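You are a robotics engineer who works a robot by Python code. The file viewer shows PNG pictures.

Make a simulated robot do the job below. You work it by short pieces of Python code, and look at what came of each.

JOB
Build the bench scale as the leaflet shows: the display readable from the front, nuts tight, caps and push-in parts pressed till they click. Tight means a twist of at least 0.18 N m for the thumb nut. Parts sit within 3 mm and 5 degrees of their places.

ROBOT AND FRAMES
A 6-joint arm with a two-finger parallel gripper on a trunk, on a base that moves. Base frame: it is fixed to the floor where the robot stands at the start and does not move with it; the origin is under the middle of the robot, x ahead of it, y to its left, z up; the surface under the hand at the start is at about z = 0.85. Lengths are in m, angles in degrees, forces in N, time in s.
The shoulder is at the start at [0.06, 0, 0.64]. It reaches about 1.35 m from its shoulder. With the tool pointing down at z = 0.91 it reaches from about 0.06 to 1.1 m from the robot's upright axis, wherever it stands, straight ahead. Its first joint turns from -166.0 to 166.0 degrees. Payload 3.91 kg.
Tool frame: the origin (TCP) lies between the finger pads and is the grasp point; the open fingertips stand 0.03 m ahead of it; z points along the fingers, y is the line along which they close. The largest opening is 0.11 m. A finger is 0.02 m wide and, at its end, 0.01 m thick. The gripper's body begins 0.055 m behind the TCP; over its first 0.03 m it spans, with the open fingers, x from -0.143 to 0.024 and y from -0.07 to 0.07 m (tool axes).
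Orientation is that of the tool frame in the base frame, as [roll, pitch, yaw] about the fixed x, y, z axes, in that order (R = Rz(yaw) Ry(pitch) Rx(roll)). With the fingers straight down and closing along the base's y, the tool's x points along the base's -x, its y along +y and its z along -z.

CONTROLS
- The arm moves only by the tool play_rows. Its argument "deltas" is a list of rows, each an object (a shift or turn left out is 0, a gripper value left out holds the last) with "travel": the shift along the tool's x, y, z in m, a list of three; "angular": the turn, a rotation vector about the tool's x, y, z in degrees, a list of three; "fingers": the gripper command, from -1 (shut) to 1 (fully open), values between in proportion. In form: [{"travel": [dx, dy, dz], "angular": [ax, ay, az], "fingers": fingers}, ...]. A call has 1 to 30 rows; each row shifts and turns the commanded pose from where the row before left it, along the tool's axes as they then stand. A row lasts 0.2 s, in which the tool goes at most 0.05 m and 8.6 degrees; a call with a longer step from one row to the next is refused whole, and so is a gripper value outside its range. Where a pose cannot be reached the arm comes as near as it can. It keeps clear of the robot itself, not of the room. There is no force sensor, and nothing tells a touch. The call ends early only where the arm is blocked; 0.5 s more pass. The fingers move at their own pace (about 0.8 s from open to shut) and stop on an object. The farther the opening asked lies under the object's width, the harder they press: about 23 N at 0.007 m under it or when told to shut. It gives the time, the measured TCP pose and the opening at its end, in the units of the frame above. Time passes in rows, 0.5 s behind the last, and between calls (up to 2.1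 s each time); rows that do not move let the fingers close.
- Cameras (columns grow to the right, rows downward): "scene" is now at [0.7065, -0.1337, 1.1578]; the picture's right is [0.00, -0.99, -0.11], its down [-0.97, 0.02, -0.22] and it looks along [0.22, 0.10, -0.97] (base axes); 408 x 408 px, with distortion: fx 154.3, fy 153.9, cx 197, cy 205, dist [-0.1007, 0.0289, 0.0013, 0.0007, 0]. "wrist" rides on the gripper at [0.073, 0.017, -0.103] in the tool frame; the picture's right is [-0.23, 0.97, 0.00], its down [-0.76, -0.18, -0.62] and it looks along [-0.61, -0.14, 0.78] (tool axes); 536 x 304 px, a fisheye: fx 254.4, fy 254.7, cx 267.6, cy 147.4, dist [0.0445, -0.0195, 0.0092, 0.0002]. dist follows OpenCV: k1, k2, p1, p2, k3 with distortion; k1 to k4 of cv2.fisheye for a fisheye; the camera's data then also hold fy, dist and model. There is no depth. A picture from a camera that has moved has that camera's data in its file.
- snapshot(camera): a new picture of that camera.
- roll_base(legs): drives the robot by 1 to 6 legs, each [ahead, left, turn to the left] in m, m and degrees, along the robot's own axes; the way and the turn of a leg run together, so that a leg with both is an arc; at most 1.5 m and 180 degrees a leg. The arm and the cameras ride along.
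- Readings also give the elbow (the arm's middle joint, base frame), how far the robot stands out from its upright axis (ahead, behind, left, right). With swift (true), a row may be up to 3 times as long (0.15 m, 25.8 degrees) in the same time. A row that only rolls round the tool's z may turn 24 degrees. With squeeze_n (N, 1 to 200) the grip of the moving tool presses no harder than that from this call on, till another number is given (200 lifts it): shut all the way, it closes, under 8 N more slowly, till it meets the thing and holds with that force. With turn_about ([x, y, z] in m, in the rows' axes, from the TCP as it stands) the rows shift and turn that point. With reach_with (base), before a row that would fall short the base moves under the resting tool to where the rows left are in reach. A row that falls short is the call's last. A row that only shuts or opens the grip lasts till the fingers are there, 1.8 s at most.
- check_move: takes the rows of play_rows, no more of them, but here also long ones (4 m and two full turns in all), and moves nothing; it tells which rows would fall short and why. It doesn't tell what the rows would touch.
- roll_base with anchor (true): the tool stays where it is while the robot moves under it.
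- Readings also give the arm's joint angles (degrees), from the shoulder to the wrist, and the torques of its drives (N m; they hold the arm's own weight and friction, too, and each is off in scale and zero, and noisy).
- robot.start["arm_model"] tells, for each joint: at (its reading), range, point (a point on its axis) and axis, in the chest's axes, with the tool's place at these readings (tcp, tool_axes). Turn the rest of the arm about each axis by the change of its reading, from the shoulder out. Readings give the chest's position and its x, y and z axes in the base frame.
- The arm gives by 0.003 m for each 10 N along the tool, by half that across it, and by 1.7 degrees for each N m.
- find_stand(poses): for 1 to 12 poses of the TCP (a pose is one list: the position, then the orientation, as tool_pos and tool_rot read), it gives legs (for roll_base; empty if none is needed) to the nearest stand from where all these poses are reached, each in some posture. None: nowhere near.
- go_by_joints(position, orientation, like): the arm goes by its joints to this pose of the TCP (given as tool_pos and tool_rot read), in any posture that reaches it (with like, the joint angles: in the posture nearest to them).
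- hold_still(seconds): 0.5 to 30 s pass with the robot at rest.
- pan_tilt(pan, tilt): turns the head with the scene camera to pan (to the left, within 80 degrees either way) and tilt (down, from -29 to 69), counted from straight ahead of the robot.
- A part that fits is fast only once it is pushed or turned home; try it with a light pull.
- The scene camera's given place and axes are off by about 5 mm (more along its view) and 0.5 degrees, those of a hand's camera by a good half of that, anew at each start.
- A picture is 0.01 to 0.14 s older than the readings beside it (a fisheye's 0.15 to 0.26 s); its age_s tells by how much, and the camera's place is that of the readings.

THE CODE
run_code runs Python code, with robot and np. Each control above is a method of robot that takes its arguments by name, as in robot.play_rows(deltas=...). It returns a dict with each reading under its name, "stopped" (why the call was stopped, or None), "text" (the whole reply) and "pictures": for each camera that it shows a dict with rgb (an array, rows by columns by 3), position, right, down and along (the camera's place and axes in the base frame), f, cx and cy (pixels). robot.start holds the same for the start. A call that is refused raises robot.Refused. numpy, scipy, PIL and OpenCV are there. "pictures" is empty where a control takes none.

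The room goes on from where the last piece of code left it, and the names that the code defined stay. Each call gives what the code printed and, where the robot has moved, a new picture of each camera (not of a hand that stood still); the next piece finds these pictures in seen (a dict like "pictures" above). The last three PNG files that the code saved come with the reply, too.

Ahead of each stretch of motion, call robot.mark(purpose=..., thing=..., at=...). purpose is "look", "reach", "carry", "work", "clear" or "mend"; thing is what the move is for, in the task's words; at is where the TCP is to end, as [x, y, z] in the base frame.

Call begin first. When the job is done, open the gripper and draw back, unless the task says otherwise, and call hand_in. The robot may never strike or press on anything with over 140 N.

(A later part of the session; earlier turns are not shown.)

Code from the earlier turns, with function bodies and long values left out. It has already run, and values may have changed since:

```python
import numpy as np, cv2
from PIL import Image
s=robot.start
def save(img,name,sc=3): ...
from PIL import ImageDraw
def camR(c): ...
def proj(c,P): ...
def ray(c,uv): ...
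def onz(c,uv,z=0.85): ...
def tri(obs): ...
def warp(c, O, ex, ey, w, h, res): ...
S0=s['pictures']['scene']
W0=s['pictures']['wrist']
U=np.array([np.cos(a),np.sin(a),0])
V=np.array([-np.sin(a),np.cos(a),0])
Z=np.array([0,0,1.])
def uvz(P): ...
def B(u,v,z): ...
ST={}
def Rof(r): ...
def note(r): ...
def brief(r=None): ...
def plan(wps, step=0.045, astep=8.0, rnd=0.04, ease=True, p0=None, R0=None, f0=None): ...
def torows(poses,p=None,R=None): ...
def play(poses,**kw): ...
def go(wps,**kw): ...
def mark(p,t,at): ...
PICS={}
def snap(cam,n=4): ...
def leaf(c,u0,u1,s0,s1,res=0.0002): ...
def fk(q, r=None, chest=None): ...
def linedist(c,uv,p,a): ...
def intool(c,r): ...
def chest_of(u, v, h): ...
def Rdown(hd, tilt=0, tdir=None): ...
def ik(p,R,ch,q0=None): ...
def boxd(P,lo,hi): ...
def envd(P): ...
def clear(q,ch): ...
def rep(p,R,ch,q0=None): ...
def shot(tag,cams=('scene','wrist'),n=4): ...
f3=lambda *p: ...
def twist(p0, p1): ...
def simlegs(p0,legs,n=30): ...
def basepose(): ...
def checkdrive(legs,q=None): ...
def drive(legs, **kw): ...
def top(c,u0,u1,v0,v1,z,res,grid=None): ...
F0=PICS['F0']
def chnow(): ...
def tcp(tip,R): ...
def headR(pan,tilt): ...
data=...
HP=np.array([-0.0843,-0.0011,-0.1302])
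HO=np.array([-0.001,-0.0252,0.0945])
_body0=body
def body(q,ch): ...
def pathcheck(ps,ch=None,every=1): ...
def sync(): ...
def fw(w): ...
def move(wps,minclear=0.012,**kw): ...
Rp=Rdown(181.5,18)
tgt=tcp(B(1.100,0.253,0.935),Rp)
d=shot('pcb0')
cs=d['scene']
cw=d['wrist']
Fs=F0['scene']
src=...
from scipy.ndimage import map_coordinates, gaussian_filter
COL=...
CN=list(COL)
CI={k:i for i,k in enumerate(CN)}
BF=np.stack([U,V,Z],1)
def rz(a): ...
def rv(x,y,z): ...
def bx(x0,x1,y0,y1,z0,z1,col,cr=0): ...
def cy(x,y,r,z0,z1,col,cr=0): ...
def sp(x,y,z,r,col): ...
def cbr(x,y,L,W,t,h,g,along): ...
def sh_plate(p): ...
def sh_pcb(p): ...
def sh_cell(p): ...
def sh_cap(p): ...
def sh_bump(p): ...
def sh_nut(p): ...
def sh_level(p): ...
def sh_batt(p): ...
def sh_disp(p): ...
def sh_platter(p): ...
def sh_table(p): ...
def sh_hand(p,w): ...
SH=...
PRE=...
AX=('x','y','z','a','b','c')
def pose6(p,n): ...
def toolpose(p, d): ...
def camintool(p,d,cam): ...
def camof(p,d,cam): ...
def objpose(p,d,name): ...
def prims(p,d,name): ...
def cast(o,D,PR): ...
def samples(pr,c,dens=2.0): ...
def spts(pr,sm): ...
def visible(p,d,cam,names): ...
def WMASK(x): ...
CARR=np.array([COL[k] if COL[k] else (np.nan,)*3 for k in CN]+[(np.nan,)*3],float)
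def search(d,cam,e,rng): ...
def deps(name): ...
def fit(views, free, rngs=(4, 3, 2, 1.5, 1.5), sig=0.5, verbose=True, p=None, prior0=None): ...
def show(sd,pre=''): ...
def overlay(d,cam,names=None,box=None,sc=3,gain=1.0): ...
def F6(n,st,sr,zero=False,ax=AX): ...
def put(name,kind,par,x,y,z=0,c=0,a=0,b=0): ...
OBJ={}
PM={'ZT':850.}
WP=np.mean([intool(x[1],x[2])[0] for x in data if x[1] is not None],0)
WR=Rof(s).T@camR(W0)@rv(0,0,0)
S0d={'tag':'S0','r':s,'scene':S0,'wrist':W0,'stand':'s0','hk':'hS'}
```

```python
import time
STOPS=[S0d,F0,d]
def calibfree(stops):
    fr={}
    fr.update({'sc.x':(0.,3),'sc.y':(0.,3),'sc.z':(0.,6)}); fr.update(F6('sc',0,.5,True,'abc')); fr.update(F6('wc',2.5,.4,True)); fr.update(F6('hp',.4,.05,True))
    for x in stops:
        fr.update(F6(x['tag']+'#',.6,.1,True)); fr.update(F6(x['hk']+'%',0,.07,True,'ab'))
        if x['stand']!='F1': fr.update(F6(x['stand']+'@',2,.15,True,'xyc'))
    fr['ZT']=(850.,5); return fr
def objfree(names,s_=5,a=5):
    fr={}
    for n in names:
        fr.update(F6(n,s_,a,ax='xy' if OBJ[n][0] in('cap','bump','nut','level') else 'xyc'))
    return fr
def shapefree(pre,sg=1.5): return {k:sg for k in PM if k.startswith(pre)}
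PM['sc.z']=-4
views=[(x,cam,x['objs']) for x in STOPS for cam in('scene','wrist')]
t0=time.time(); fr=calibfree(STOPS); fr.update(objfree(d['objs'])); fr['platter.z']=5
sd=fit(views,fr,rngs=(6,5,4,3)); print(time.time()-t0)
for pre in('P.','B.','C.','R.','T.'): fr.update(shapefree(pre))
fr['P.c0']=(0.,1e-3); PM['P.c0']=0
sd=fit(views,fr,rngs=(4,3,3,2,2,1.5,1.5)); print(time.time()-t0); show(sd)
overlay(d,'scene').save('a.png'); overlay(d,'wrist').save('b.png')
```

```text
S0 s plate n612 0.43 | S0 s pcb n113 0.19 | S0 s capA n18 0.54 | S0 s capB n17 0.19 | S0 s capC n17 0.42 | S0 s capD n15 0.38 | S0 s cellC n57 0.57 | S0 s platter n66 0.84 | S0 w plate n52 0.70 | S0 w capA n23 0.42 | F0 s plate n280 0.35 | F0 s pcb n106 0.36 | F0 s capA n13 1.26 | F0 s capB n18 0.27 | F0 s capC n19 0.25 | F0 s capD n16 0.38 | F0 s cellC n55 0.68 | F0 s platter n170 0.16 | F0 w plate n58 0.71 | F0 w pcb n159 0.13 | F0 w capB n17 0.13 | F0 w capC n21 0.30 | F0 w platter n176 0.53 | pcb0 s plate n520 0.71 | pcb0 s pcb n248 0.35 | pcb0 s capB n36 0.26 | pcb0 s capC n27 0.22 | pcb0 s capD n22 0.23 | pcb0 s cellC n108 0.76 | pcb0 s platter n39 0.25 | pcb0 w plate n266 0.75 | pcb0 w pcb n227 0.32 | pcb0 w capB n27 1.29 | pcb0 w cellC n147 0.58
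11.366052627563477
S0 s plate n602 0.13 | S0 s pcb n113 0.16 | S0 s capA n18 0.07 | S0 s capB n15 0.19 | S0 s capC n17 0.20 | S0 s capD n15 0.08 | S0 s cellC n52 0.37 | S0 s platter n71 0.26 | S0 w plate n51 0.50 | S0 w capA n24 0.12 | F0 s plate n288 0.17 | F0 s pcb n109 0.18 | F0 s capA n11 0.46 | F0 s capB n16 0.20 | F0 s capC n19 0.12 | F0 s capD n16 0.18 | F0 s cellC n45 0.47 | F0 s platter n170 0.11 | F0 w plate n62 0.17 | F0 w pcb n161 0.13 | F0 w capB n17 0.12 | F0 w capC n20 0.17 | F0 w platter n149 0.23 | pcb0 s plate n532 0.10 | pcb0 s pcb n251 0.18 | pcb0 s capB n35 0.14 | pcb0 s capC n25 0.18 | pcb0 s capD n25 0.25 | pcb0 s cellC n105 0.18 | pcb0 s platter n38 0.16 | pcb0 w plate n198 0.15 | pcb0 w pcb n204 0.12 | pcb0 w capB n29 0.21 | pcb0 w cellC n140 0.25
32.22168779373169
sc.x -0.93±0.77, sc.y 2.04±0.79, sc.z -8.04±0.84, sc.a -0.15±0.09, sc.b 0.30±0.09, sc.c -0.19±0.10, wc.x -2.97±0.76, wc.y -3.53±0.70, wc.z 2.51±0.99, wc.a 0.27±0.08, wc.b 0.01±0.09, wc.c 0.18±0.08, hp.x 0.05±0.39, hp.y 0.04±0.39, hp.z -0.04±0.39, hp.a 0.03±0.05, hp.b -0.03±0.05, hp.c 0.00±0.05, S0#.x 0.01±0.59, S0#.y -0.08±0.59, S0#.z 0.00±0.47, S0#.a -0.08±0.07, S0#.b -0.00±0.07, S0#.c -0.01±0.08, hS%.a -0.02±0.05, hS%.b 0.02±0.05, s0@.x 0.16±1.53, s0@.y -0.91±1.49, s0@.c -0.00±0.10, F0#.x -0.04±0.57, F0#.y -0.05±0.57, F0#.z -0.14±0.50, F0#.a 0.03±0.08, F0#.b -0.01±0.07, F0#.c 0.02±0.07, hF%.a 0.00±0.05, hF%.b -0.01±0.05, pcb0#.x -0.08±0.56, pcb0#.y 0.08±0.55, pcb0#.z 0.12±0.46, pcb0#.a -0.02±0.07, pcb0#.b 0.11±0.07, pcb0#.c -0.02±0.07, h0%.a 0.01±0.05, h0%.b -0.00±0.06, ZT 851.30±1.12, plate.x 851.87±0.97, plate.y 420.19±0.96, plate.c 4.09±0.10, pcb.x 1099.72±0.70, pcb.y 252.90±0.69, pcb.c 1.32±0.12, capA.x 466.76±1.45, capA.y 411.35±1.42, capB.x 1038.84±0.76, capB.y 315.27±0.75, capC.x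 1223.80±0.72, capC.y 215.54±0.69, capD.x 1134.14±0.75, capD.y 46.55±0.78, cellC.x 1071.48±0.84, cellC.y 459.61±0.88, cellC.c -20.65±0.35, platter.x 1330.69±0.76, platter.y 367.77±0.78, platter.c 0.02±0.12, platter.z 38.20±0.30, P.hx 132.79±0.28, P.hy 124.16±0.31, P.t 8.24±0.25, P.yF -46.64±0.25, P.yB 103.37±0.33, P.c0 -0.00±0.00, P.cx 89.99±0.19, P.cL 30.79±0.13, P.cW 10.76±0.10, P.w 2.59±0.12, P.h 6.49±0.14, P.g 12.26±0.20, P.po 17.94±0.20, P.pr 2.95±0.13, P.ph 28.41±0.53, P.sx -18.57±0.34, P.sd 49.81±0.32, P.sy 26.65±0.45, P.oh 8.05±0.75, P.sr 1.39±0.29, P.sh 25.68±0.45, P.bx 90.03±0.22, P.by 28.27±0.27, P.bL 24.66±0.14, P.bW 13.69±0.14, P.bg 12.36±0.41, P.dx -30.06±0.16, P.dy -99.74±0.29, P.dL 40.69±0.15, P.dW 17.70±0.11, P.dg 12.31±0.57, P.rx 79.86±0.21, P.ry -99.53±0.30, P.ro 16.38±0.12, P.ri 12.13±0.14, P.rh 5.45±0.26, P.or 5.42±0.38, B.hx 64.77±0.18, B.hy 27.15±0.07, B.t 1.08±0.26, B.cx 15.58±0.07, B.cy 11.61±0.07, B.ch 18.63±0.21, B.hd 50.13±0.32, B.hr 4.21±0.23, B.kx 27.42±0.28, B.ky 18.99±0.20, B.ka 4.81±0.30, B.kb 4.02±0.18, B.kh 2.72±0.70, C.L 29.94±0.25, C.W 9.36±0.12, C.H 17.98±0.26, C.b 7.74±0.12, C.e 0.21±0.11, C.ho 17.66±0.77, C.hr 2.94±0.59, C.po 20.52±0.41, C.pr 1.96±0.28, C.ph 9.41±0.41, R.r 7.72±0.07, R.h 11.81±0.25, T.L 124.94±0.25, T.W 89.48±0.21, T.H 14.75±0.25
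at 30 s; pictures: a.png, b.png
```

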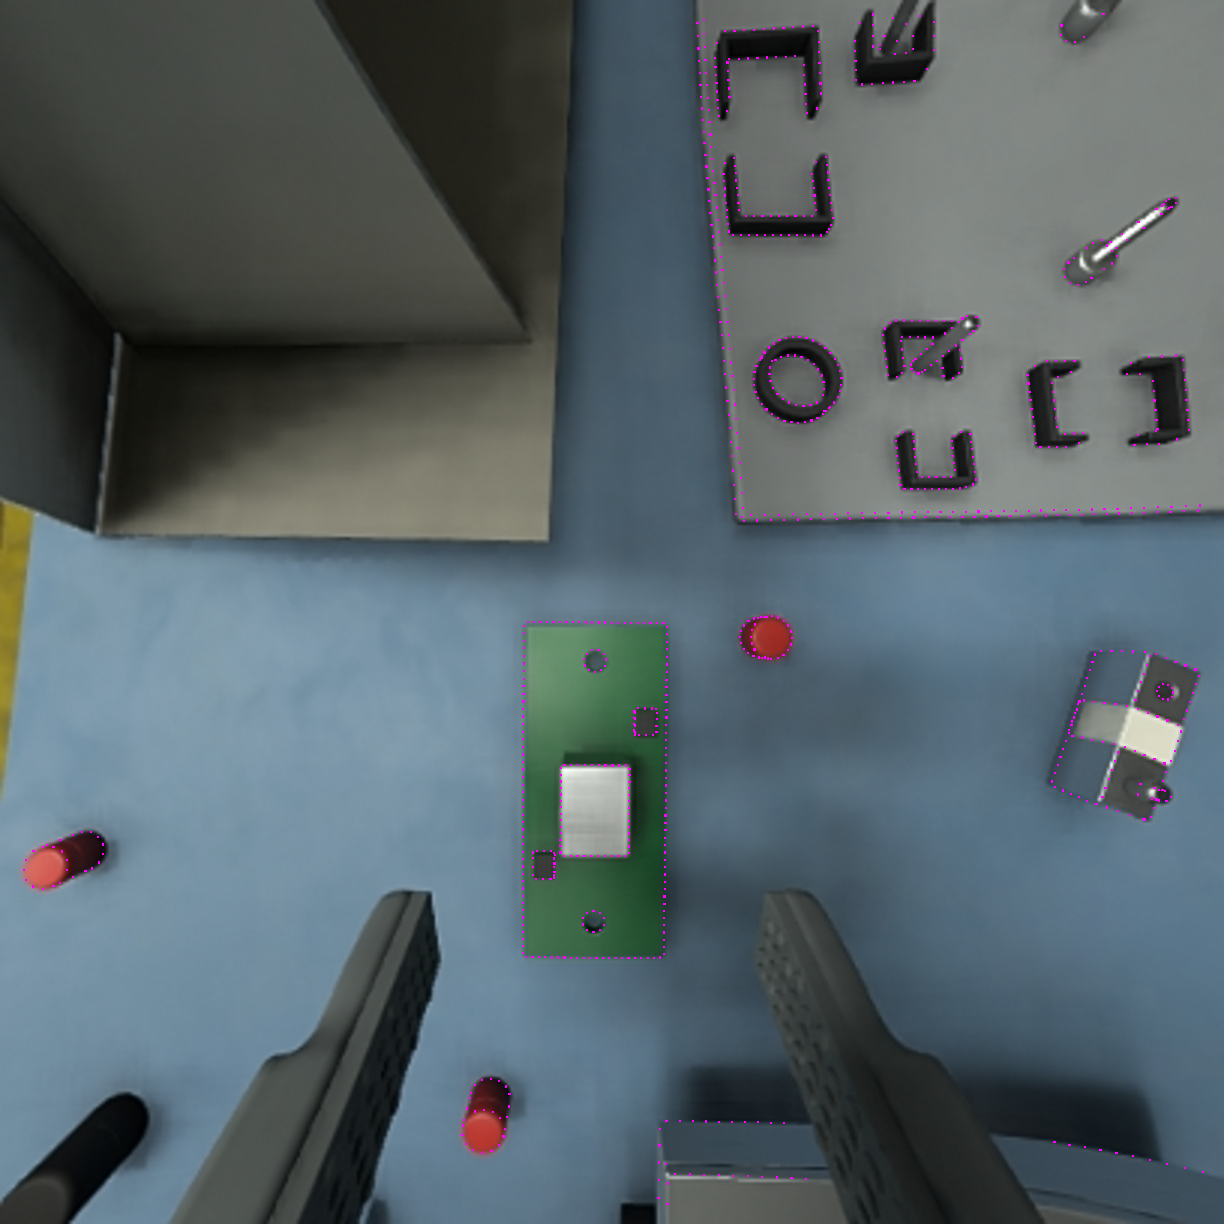

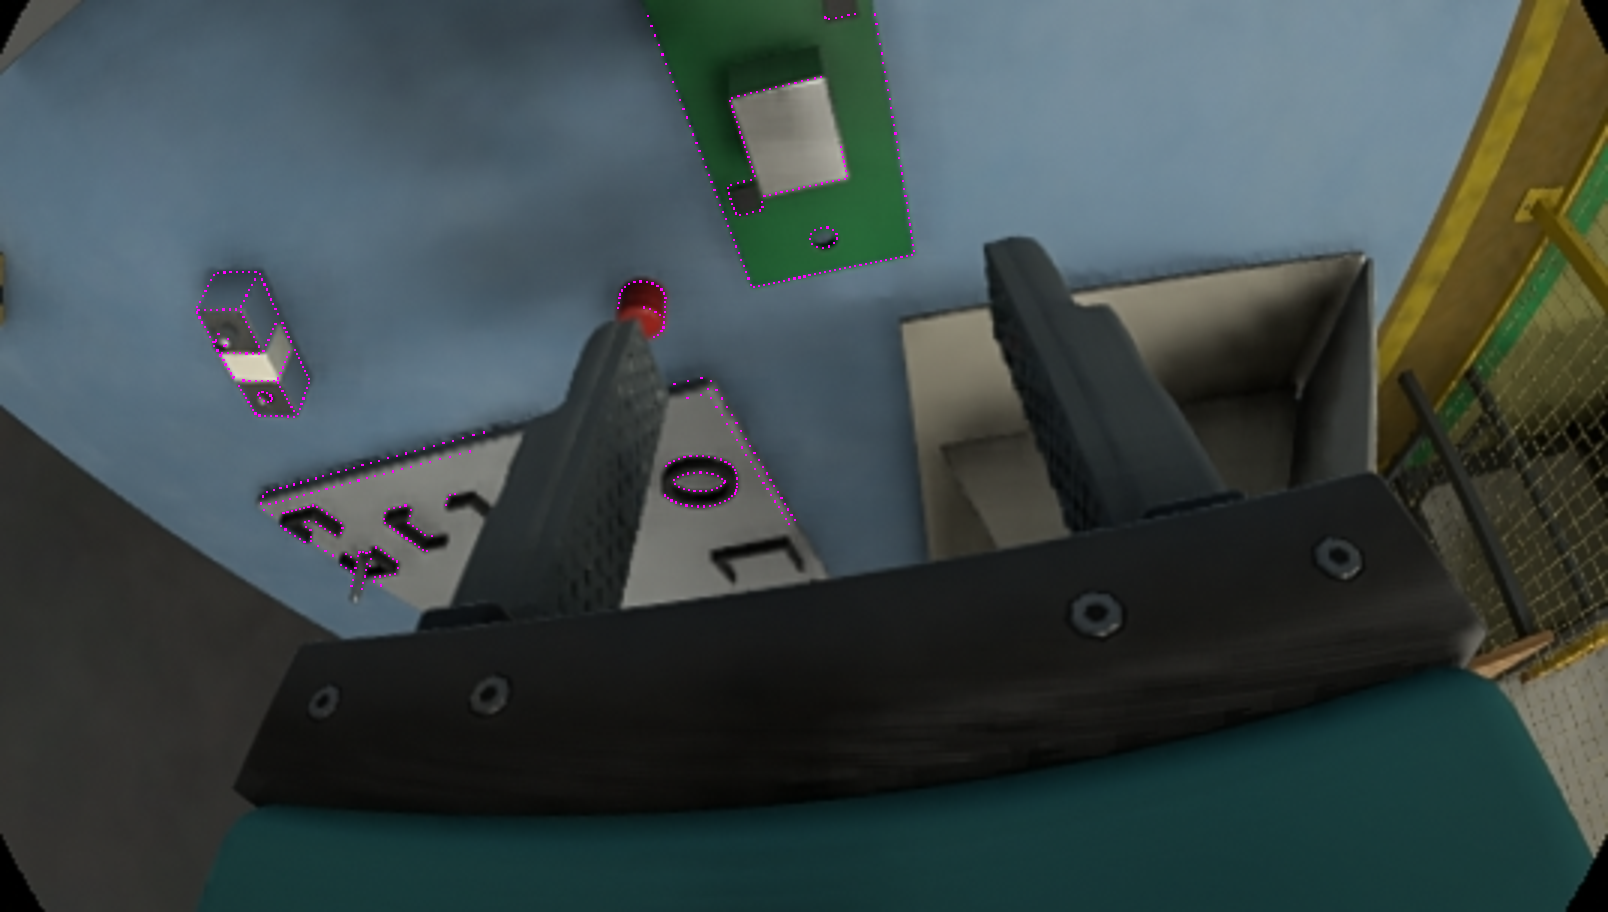

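```python
def toolcam(d,cam):
    t,Q=camintool(PM,d,cam); c=dict(d[cam]); c['position']=t; c['right'],c['down'],c['along']=Q.T; return c
def crop(c,box,sc,gain=1.,lines=(),gam=1.):
    x0,y0,x1,y1=[int(x) for x in box]; img=np.clip(255*(c['rgb']*gain/255.)**gam,0,255).astype(np.uint8)
    im=Image.fromarray(img).crop((x0,y0,x1,y1)).resize((int((x1-x0)*sc),int((y1-y0)*sc)),Image.BICUBIC); dr=ImageDraw.Draw(im)
    for L in lines:
        L=np.array(L,float); P=np.vstack([a+(b-a)*np.linspace(0,1,14)[:,None] for a,b in zip(L[:-1],L[1:])])
        for q in (proj(c,P)-[x0,y0]+.5)*sc-.5: dr.rectangle([q[0]-.6,q[1]-.6,q[0]+.6,q[1]+.6],fill=(255,0,255))
    return im
def vstack(ims,h=False):
    if h:
        o=Image.new('RGB',(sum(i.width for i in ims),max(i.height for i in ims))); x=0
        for i in ims: o.paste(i,(x,0)); x+=i.width
    else:
        o=Image.new('RGB',(max(i.width for i in ims),sum(i.height for i in ims))); y=0
        for i in ims: o.paste(i,(0,y)); y+=i.height
    return o
w=d['r']['grip_width']/2
Ls=[[(-.01,s_*w,-.01),(-.01,s_*w,.03),(.01,s_*w,.03),(.01,s_*w,-.01)] for s_ in(-1,1)]
vstack([crop(toolcam(d,'scene'),(100,285,300,385),7,1.3,Ls,.8),crop(toolcam(d,'wrist'),(170,65,400,185),6,1.4,Ls,.8)]).save('a.png')
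```

```text
at 30 s; pictures: a.png
```

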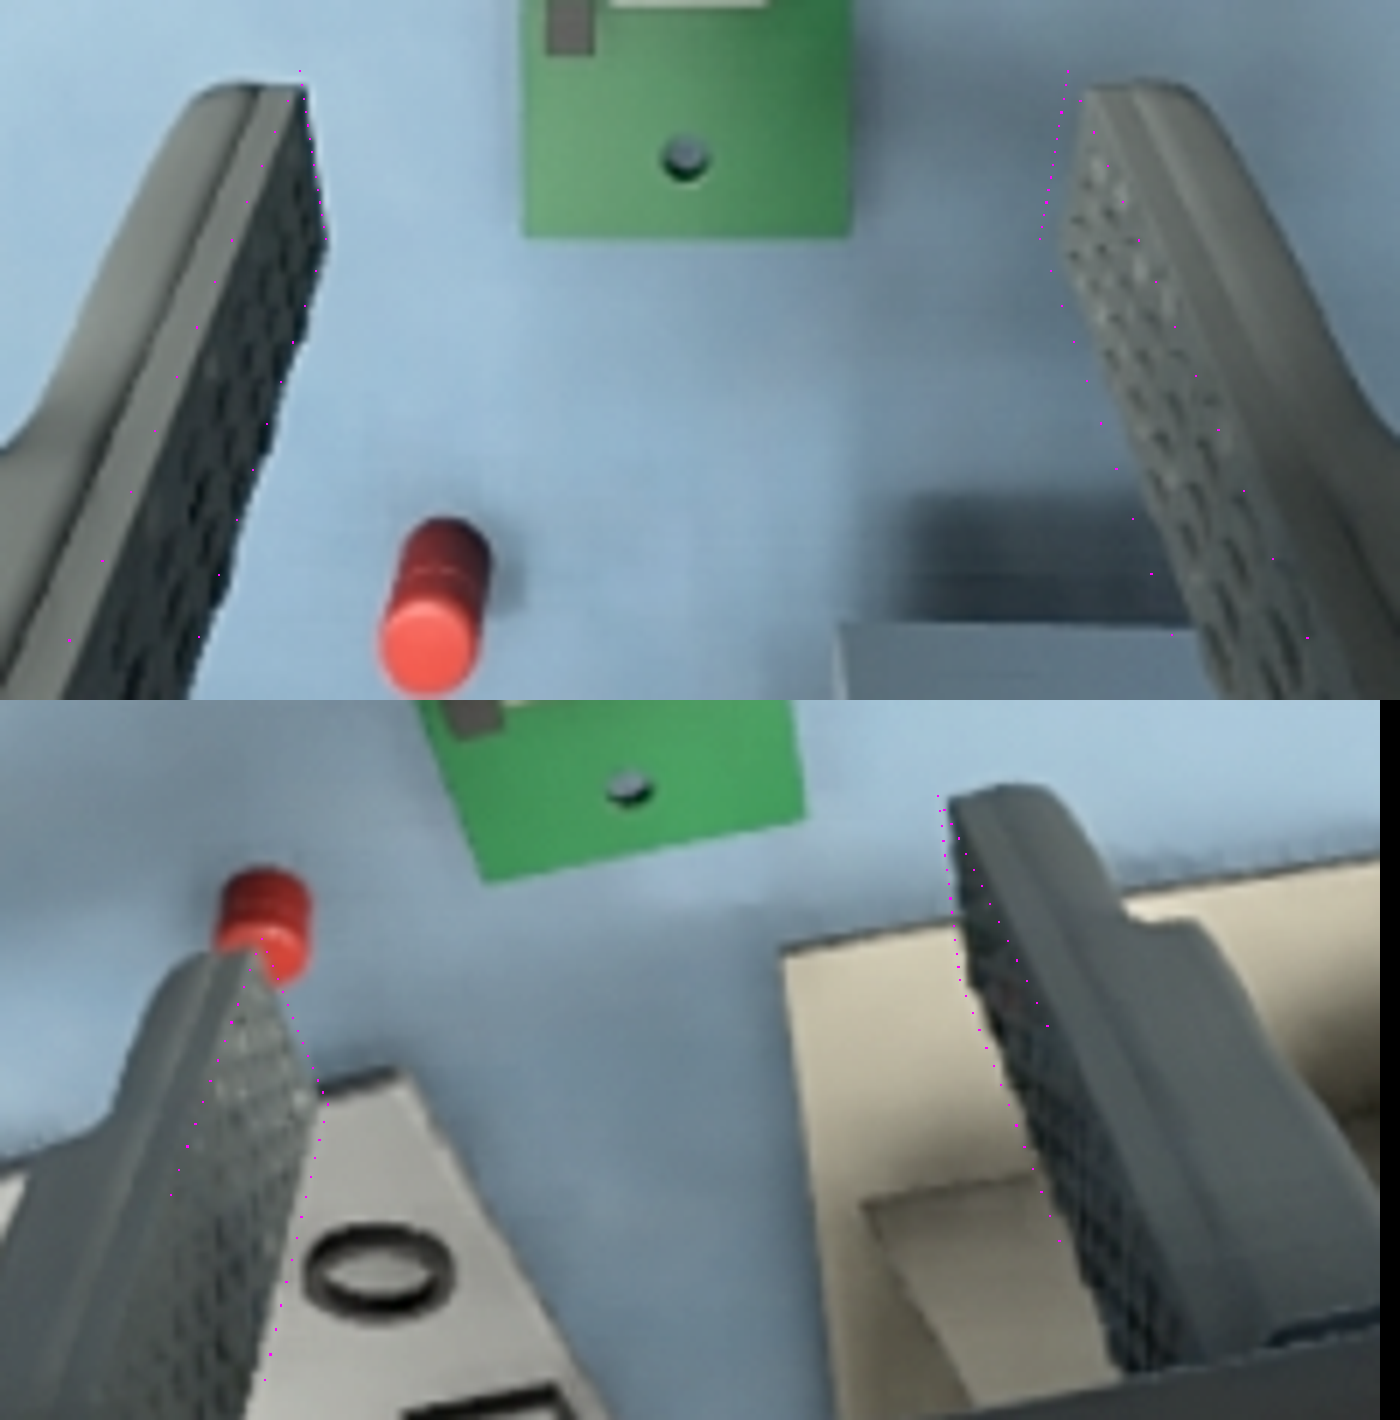

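```python
src=src.replace("H=np.diag(1/sg**2); g=(mu-np.array([p[k] for k in keys]))/sg**2; Js=[]; stat=[]",
"""H=np.diag(1/sg**2); g=(mu-np.array([p[k] for k in keys]))/sg**2; Js=[]; stat=[]
        for fn,pre in EXTRA:
            ks=[k for k in keys if k.startswith(pre)]
            if not ks: continue
            r0=fn(p); Je=np.zeros((len(r0),len(keys)))
            for k in ks: p[k]+=.02; Je[:,ki[k]]=(fn(p)-r0)/.02; p[k]-=.02
            H=H+Je.T@Je; g=g-Je.T@r0""")
exec(src); open('vis.py','w').write(src)
D0=d
TIP=[('scene',-1,1,(143.1,297.3)),('scene',1,1,(146.4,319.3)),('scene',-1,-1,(254.3,297.3)),('scene',1,-1,(251.4,319.3)),('wrist',1,1,(327.4,81.1)),('wrist',1,-1,(211.6,105.9)),('wrist',-1,-1,(222.6,131.3))]
def tipres(p):
    o=[]
    for cam,sx,sy,uv in TIP:
        t,Q=camintool(p,D0,cam); c=dict(D0[cam]); c['position']=t; c['right'],c['down'],c['along']=Q.T
        o+=list((proj(c,np.array([sx*p['F.x'],sy*(D0['r']['grip_width']*500+p['F.y']),p['F.z']])/1000)-uv)/0.5)
    return np.array(o)
PM.update({'F.x':9.,'F.y':0.,'F.z':30.}); EXTRA=[(tipres,('F.','sc.','wc.','hp.','h0%'))]
_cf=calibfree
def calibfree(stops):
    fr=_cf(stops); fr.update({'F.x':(9.,1.5),'F.y':(0.,.4),'F.z':(30.,.3)}); return fr
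PM.update({'B.t':2.5,'B.ch':17.,'P.sr':2.,'P.sh':26.})
put('batt','batt','table',1149,578,c=122); put('level','level','table',1257,628); put('nutB','nut','table',1279,541); put('bumpC','bump','table',1348,513); put('bumpD','bump','table',1233,72)
put('cellD','cell','table',1270,143,c=95); put('nutA','nut','table',606,630); put('bumpA','bump','table',661,472); put('bumpB','bump','table',490,70); put('disp','disp','table',628,354,c=0)
put('cellA','cell','table',537,485,c=62); put('cellB','cell','table',505,347,c=73)
ALL=[k for k in OBJ if k!='table']
for x in STOPS: x['objs']=[k for k in ALL if not(x is S0d and k in('bumpB','cellD','bumpD'))]
new=['batt','level','nutB','bumpC','bumpD','cellD','nutA','bumpA','disp','cellA','cellB']
vw=[(x,cam,new) for x in STOPS for cam in('scene','wrist')]
sd=fit(vw,objfree(new,8,8),rngs=(6,5,4,3),verbose=False)
fr=objfree(new)
for pre in('K.','N.','L.','Y.','D.'): fr.update(shapefree(pre,2))
sd=fit(vw,fr,rngs=(4,3,3,2),verbose=False)
views=[(x,cam,[k for k in x['objs'] if k!='bumpB']) for x in STOPS for cam in('scene','wrist')]
fr=calibfree(STOPS); fr.update(objfree(ALL)); fr['platter.z']=5
for pre in('P.','B.','C.','R.','T.','K.','N.','L.','Y.','D.'): fr.update(shapefree(pre))
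del fr['P.c0']
sd=fit(views,fr,rngs=(2,2,1.5,1.5),verbose=False); show(sd,('sc.','wc.','F.','ZT','s0@','P.t','B.','K.','N.','L.','Y.','D.','T.')+tuple(ALL)); print(tipres(PM).round(1))
overlay(F0,'scene',box=(50,20,320,270),sc=5).save('a.png'); overlay(S0d,'scene',box=(20,0,300,320),sc=4).save('b.png')
```

```text
sc.x -1.51±0.45, sc.y 1.78±0.45, sc.z -7.53±0.46, sc.a -0.11±0.08, sc.b 0.32±0.08, sc.c -0.16±0.09, wc.x -3.57±0.26, wc.y -3.16±0.22, wc.z 3.24±0.44, wc.a 0.29±0.07, wc.b 0.03±0.07, wc.c 0.22±0.07, s0@.x -0.26±1.11, s0@.y -1.42±1.07, s0@.c 0.00±0.09, pcb0#.x -0.16±0.45, pcb0#.y 0.44±0.45, pcb0#.z 0.29±0.42, pcb0#.a 0.00±0.06, pcb0#.b 0.08±0.07, pcb0#.c -0.01±0.06, ZT 850.23±0.59, F.x 9.21±0.14, F.y 0.48±0.13, F.z 29.91±0.28, plate.x 851.49±0.68, plate.y 420.12±0.69, plate.c 4.07±0.08, pcb.x 1099.09±0.46, pcb.y 252.69±0.46, pcb.c 1.31±0.10, capB.x 1038.33±0.50, capB.y 315.09±0.50, capC.x 1223.24±0.49, capC.y 215.25±0.47, capD.x 1133.55±0.58, capD.y 46.36±0.63, capA.x 466.53±1.13, capA.y 411.55±1.13, cellC.x 1070.96±0.53, cellC.y 458.49±0.58, cellC.c -20.78±0.35, platter.x 1330.22±0.47, platter.y 367.48±0.48, platter.c 0.00±0.11, batt.x 1150.15±0.72, batt.y 576.11±0.71, batt.c 121.65±1.26, level.x 1258.70±0.74, level.y 634.39±0.79, nutB.x 1280.81±0.69, nutB.y 541.63±0.71, bumpC.x 1351.14±0.61, bumpC.y 515.90±0.67, bumpD.x 1234.53±0.58, bumpD.y 71.98±0.60, cellD.x 1273.23±0.57, cellD.y 150.69±0.63, cellD.c 93.40±1.20, nutA.x 605.21±1.10, nutA.y 630.05±1.23, bumpA.x 659.37±0.96, bumpA.y 471.44±1.01, bumpB.x 490.00±5.00, bumpB.y 70.00±5.00, disp.x 627.08±0.92, disp.y 350.48±0.93, disp.c -0.21±0.34, cellA.x 535.65±1.06, cellA.y 483.89±1.07, cellA.c 59.15±0.84, cellB.x 502.51±1.06, cellB.y 343.46±1.05, cellB.c 71.25±0.67, platter.z 38.80±0.27, P.t 9.00±0.20, B.hx 64.16±0.19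, B.hy 27.03±0.07, B.t 2.57±0.27, B.cx 15.56±0.07, B.cy 11.59±0.06, B.ch 18.10±0.23, B.hd 49.87±0.31, B.hr 4.11±0.22, B.kx 26.99±0.24, B.ky 18.91±0.19, B.ka 4.75±0.32, B.kb 4.02±0.18, B.kh 2.83±0.69, T.L 124.95±0.22, T.W 89.43±0.20, T.H 14.76±0.25, K.r 10.76±0.12, K.h 17.61±0.55, N.r 11.95±0.24, N.h 12.98±0.50, N.hr 2.60±0.96, L.r 11.56±0.33, L.h 16.64±0.50, L.gr 11.60±0.44, L.gh -0.09±1.50, Y.L 23.25±0.44, Y.W 11.66±0.42, Y.H 18.19±0.50, Y.b 6.40±0.42, Y.e 0.53±0.50, D.L 39.66±0.19, D.W 16.45±0.31, D.H 18.38±0.57, D.a 33.91±0.26, D.y0 -3.87±0.35, D.y1 12.81±0.87
[-1.4 -0.2 -1.   0.2 -0.1 -0.3 -1.9 -0.1 -2.2  0.8  0.1 -0.3 -1.3  0. ]
at 30 s; pictures: a.png, b.png
```

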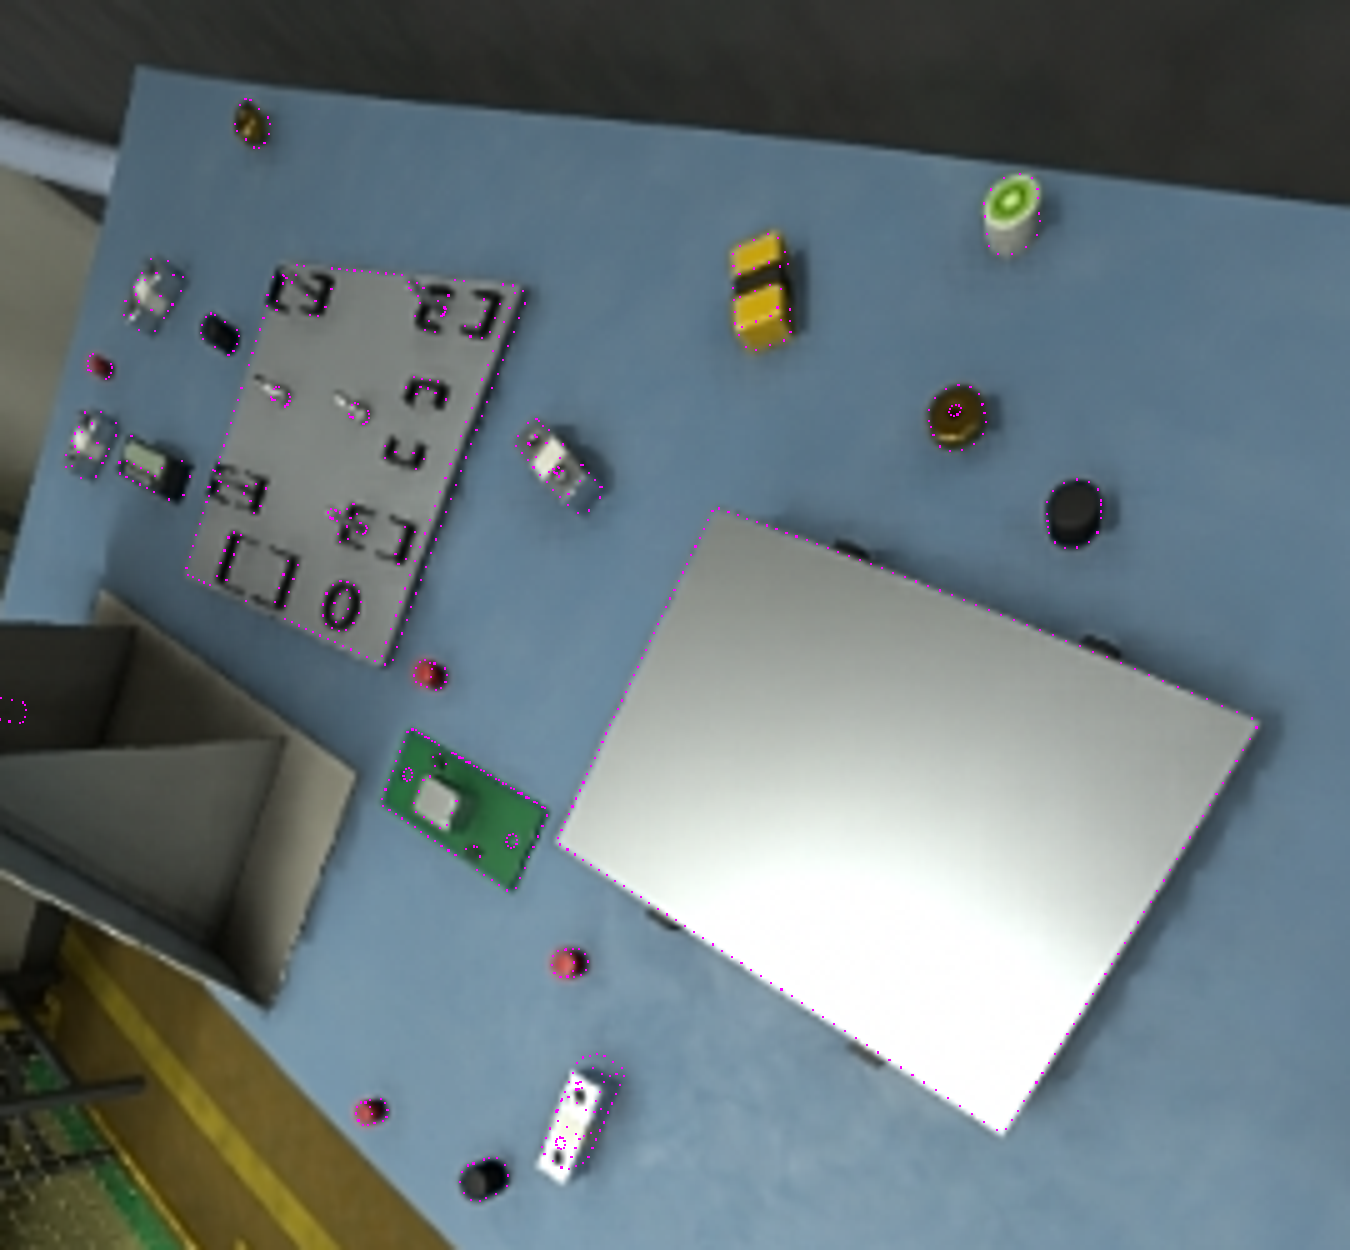

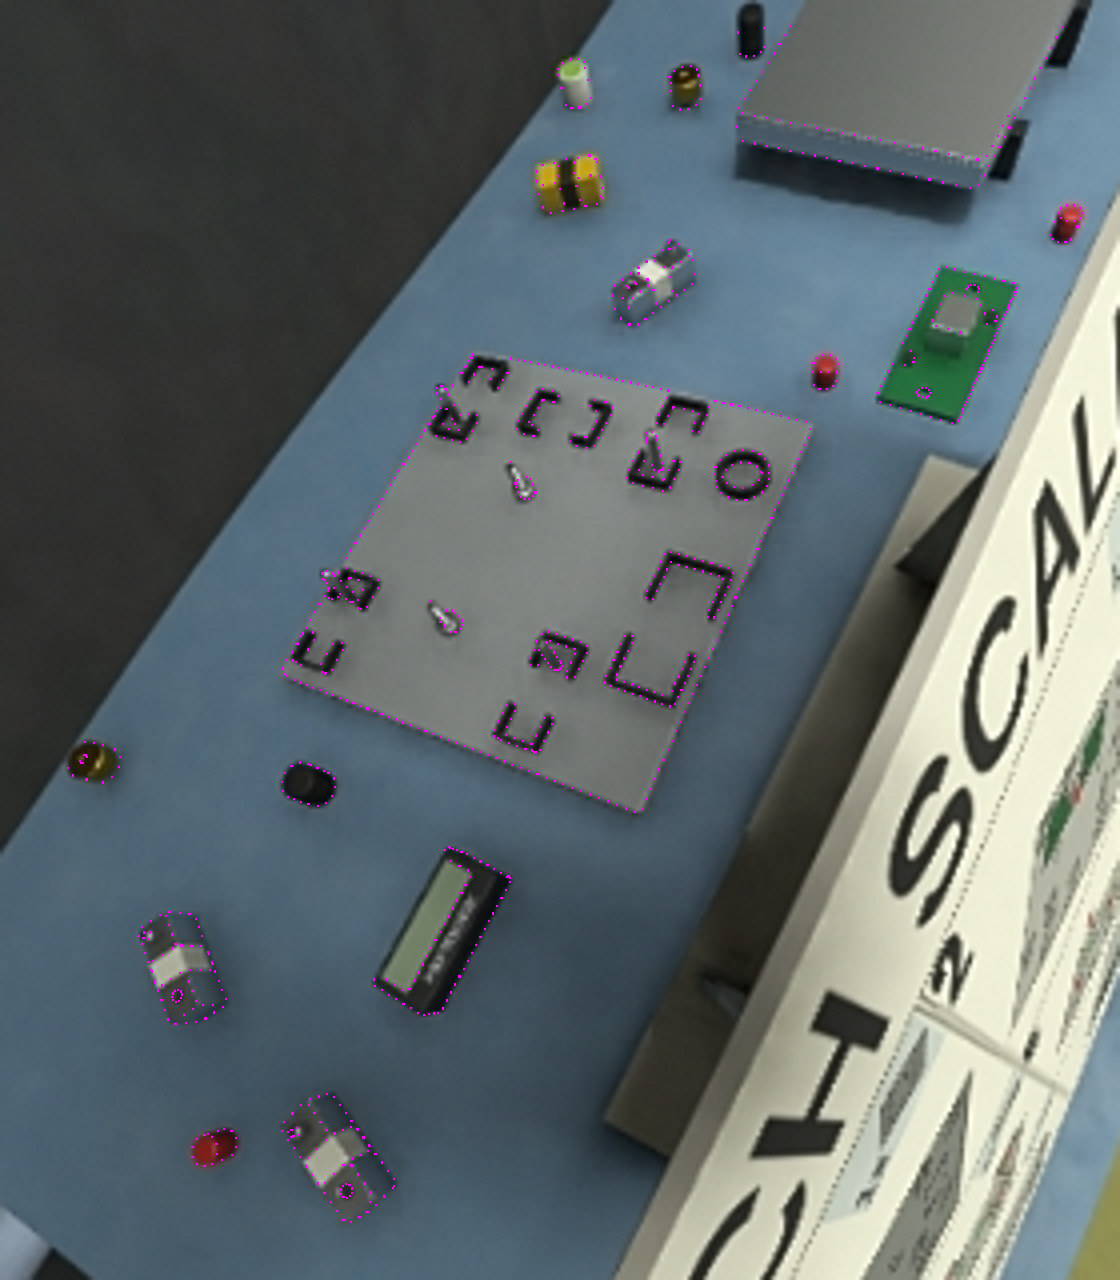

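```python
PM['cellD.y']=143
def syncto(d):
    x,R=toolpose(PM,d); ST['cp']=BF@x; ST['cR']=BF@R
def W(name,x=0,y=0,z=0,d=None):
    # point (mm) in an object's frame -> base frame
    o,R=objpose(PM,d,name); return BF@(o+R@np.array([x,y,z])/1000)
def hold(n=1,f=None,**kw):
    f=ST['f'] if f is None else f
    return play([(ST['cp'],ST['cR'],f)]*n,**kw)
syncto(d)
Rp=Rdown(180+PM['pcb.c'],18); g=tcp(W('pcb',-2,0,8.3),Rp)
mark('reach','circuit board',g)
r=move([(g+[0,0,0.025],Rp,fw(0.046)),(g,Rp,fw(0.044))],step=0.025)
r=hold(1,-1); brief()
d=shot('pcb1'); d.update(stand='F1',hk='h0',objs=list(ALL))
vstack([overlay(d,'scene',['pcb'],(100,200,300,408),5),overlay(d,'wrist',['pcb'],(170,0,370,208),5)],True).save('a.png')
```

```text
rows 5 ikerr 0.0000 {'leaf': (41, 'head'), 'table': (72, 'head'), 'wall': (447, 'grip')} q5 63.0 69.0 q6 -70.0 -68.0
t 31.8 stopped None uvz [1.1073 0.253  0.887 ] rot [179.9, 17.8, -25.2] w 0.0443
  q [1.0, 5.3, 0.0, 104.4, 17.8, 62.8, -69.4] tau [0.56, -29.4, 0.55, -20.53, 0.5, -0.02, 0.02] err mm [ 0.9 -0.3 -0.1] deg [-0.17 -0.14 -0.18]
t 32.6 stopped None uvz [1.1076 0.2527 0.8868] rot [179.8, 17.8, -25.2] w 0.0229
  q [1.0, 5.3, 0.0, 104.5, 17.8, 62.8, -69.4] tau [0.85, -29.12, 0.85, -20.34, 0.68, 0.05, 0.0] err mm [ 1.  -0.7 -0.3] deg [-0.26 -0.1  -0.15]
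at 33 s; pictures: scene, wrist, a.png
```

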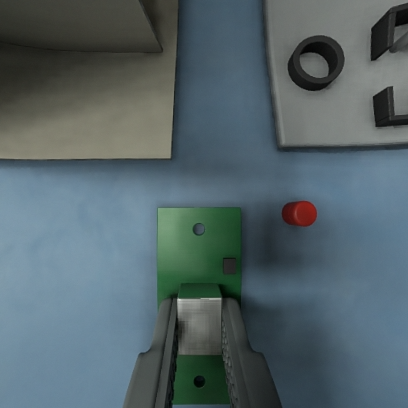

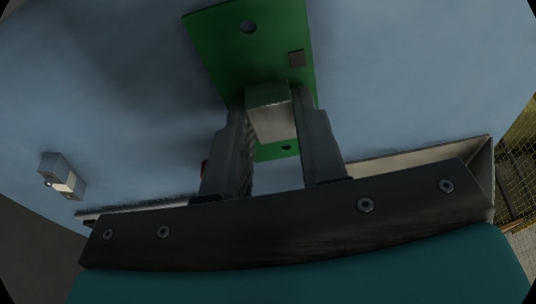

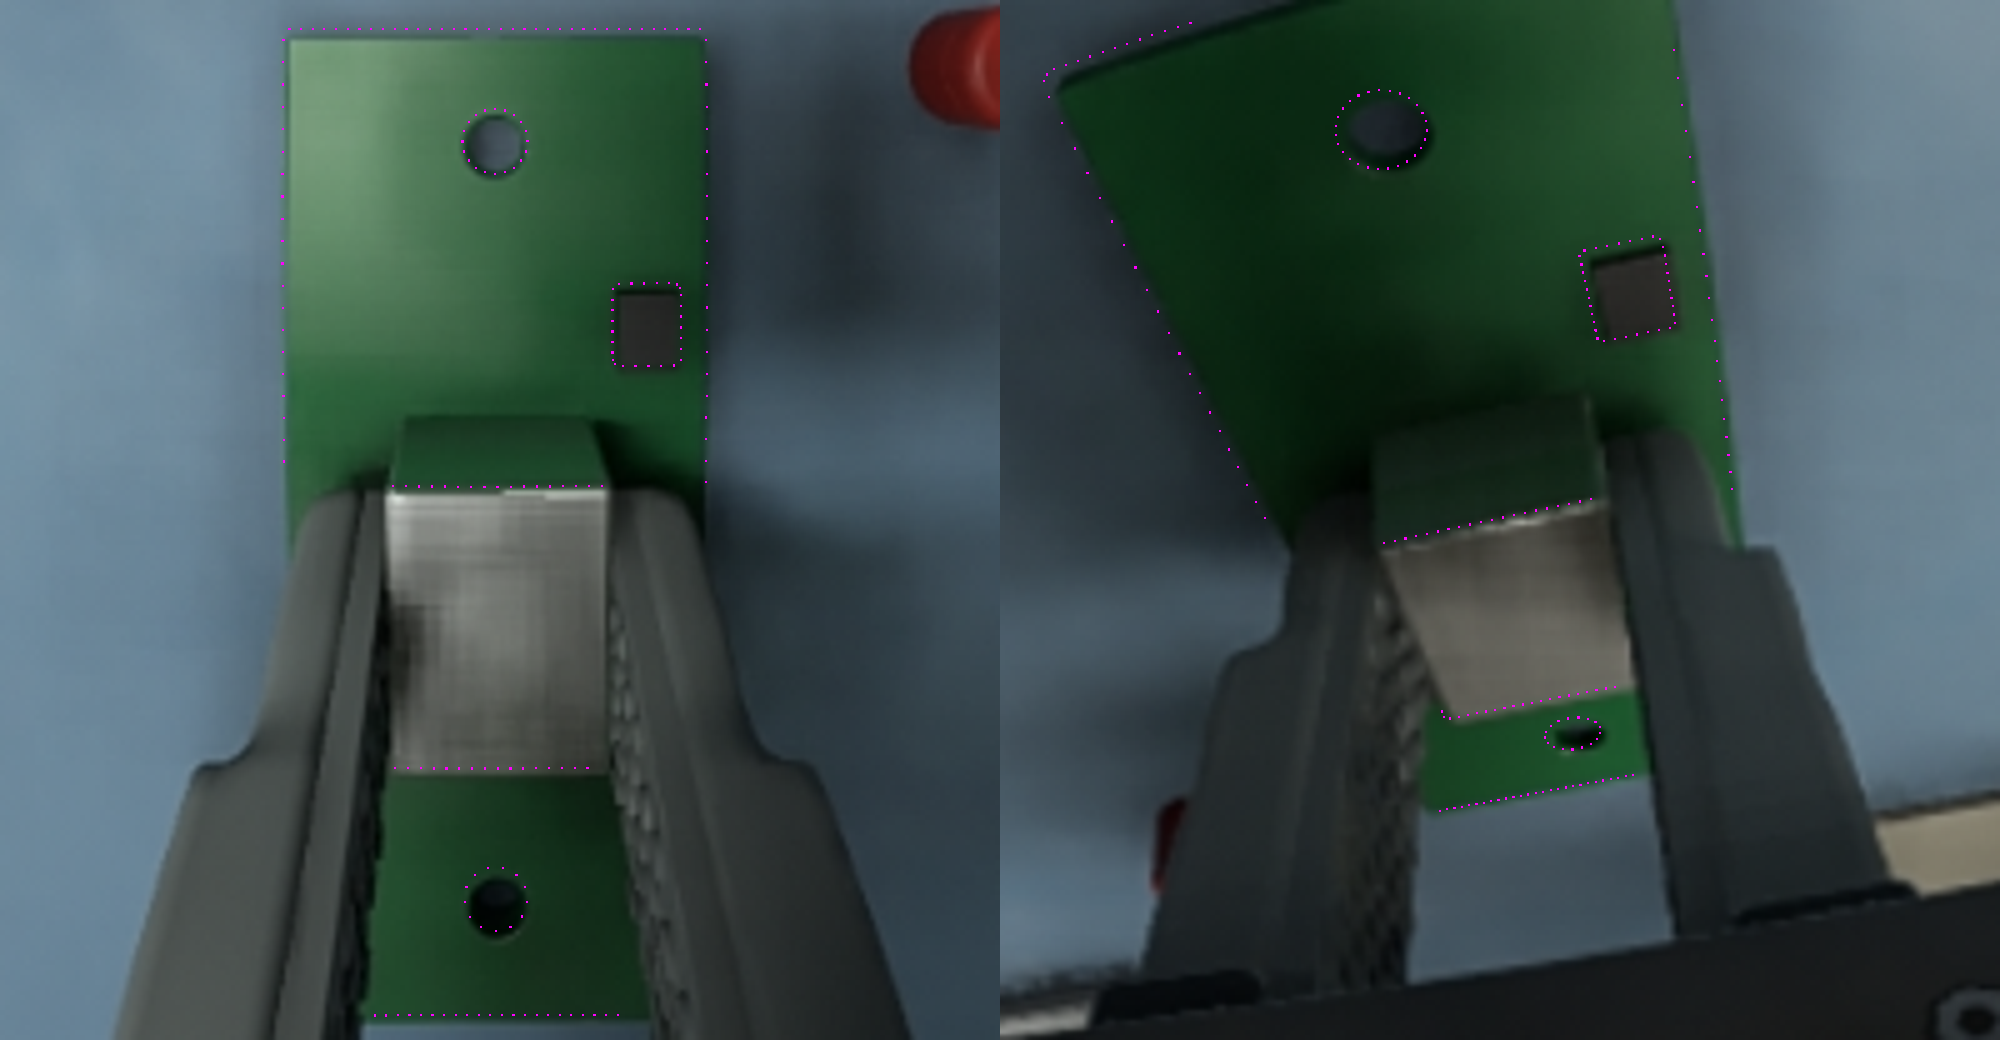

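```python
def clone(new,old): 
    OBJ[new]=OBJ[old]
    for a in AX: PM[new+'.'+a]=PM.get(old+'.'+a,0.)
def setpose(name,kind,par,d,x,R):
    # put an object at bench pose (x,R), in terms of its parent
    if par=='tool': o,Q=toolpose(PM,d); Q=Q@np.diag([-1.,1,-1])
    elif par=='table': o,Q=np.array([0,0,PM['ZT']/1000]),np.eye(3)
    else: o,Q=objpose(PM,d,par)
    t=Q.T@(x-o)*1000; M=Q.T@R; z=M[:,2]; ax_=np.cross([0,0,1],z); n=np.linalg.norm(ax_); v=np.degrees(np.arctan2(n,z[2]))*ax_/max(n,1e-12)
    M2=rv(v[0],v[1],0).T@M; put(name,kind,par,*t,c=np.degrees(np.arctan2(M2[1,0],M2[0,0])),a=v[0],b=v[1])
def reparent(new,old,par,d): setpose(new,OBJ[old][0],par,d,*objpose(PM,d,old))
CUR=[k for k in ALL]; STAND='F1'; HK='h0'
def look(tag,n=4):
    d=shot(tag,n=n); d.update(stand=STAND,hk=HK,objs=list(CUR)); return d
def swap(old,new):
    CUR[CUR.index(old)]=new
clone('pcb1','pcb'); swap('pcb','pcb1'); d['objs']=list(CUR); STOPS.append(d)
fr=F6('pcb1#',.6,.1,True); fr.update(objfree(['pcb1']))
sd=fit([(d,cam,['plate','pcb1','capB','cellC']) for cam in('scene','wrist')],fr,rngs=(3,2,1.5)); show(sd)
reparent('pcbH','pcb1','tool',d); swap('pcb1','pcbH'); print([round(PM['pcbH.'+a],2) for a in AX])
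def tool_for(held,x,R):
    # tool pose (base frame) that puts the held object at bench pose (x,R)
    t,Q=pose6(PM,held); Rt=R@Q.T; return BF@(x-Rt@t), BF@Rt@np.diag([-1.,1,-1])
def onplate(x,y,z,c=0,name='plate'):
    o,R=objpose(PM,None,name); return o+R@np.array([x,y,z])/1000, R@rz(c)
syncto(d)
p1,R1=tool_for('pcbH',*onplate(PM['P.sx']+45,28-55,58))
mark('carry','circuit board',tool_for('pcbH',*onplate(PM['P.sx'],28,8))[0])
r=move([(ST['cp']+[0,0,0.07],),(p1,R1)],rnd=0.045)
d=look('pcb2')
overlay(d,'scene').save('a.png'); overlay(d,'wrist').save('b.png')
```

```text
pcb1 s plate n202 0.37 | pcb1 s pcb1 n187 0.39 | pcb1 s capB n60 0.19 | pcb1 w pcb1 n211 0.31 | pcb1 w cellC n152 0.53
pcb1#.x -0.15±0.10, pcb1#.y 0.51±0.14, pcb1#.z -0.53±0.04, pcb1#.a 0.18±0.03, pcb1#.b 0.17±0.03, pcb1#.c 0.09±0.05, pcb1.x 1099.06±0.10, pcb1.y 253.01±0.13, pcb1.c 0.98±0.08
[-3.15, 0.01, -36.87, -0.01, 17.96, 179.73]
rows 9 ikerr 0.0000 {'leaf': (40, 'head'), 'table': (95, 'head'), 'wall': (301, 'grip')} q5 65.0 77.0 q6 -69.0 -60.0
t 34.9 stopped None uvz [0.8887 0.3939 0.9542] rot [180.0, 18.2, -22.1] w 0.0229
  q [-7.0, 28.1, 0.0, 65.3, 15.6, 76.8, -59.6] tau [0.58, -51.24, 0.44, -21.56, 0.65, -0.23, -0.06] err mm [-0.5 -1.8  0.9] deg [ 0.1   0.22 -0.14]
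at 35 s; pictures: scene, wrist, a.png, b.png
```

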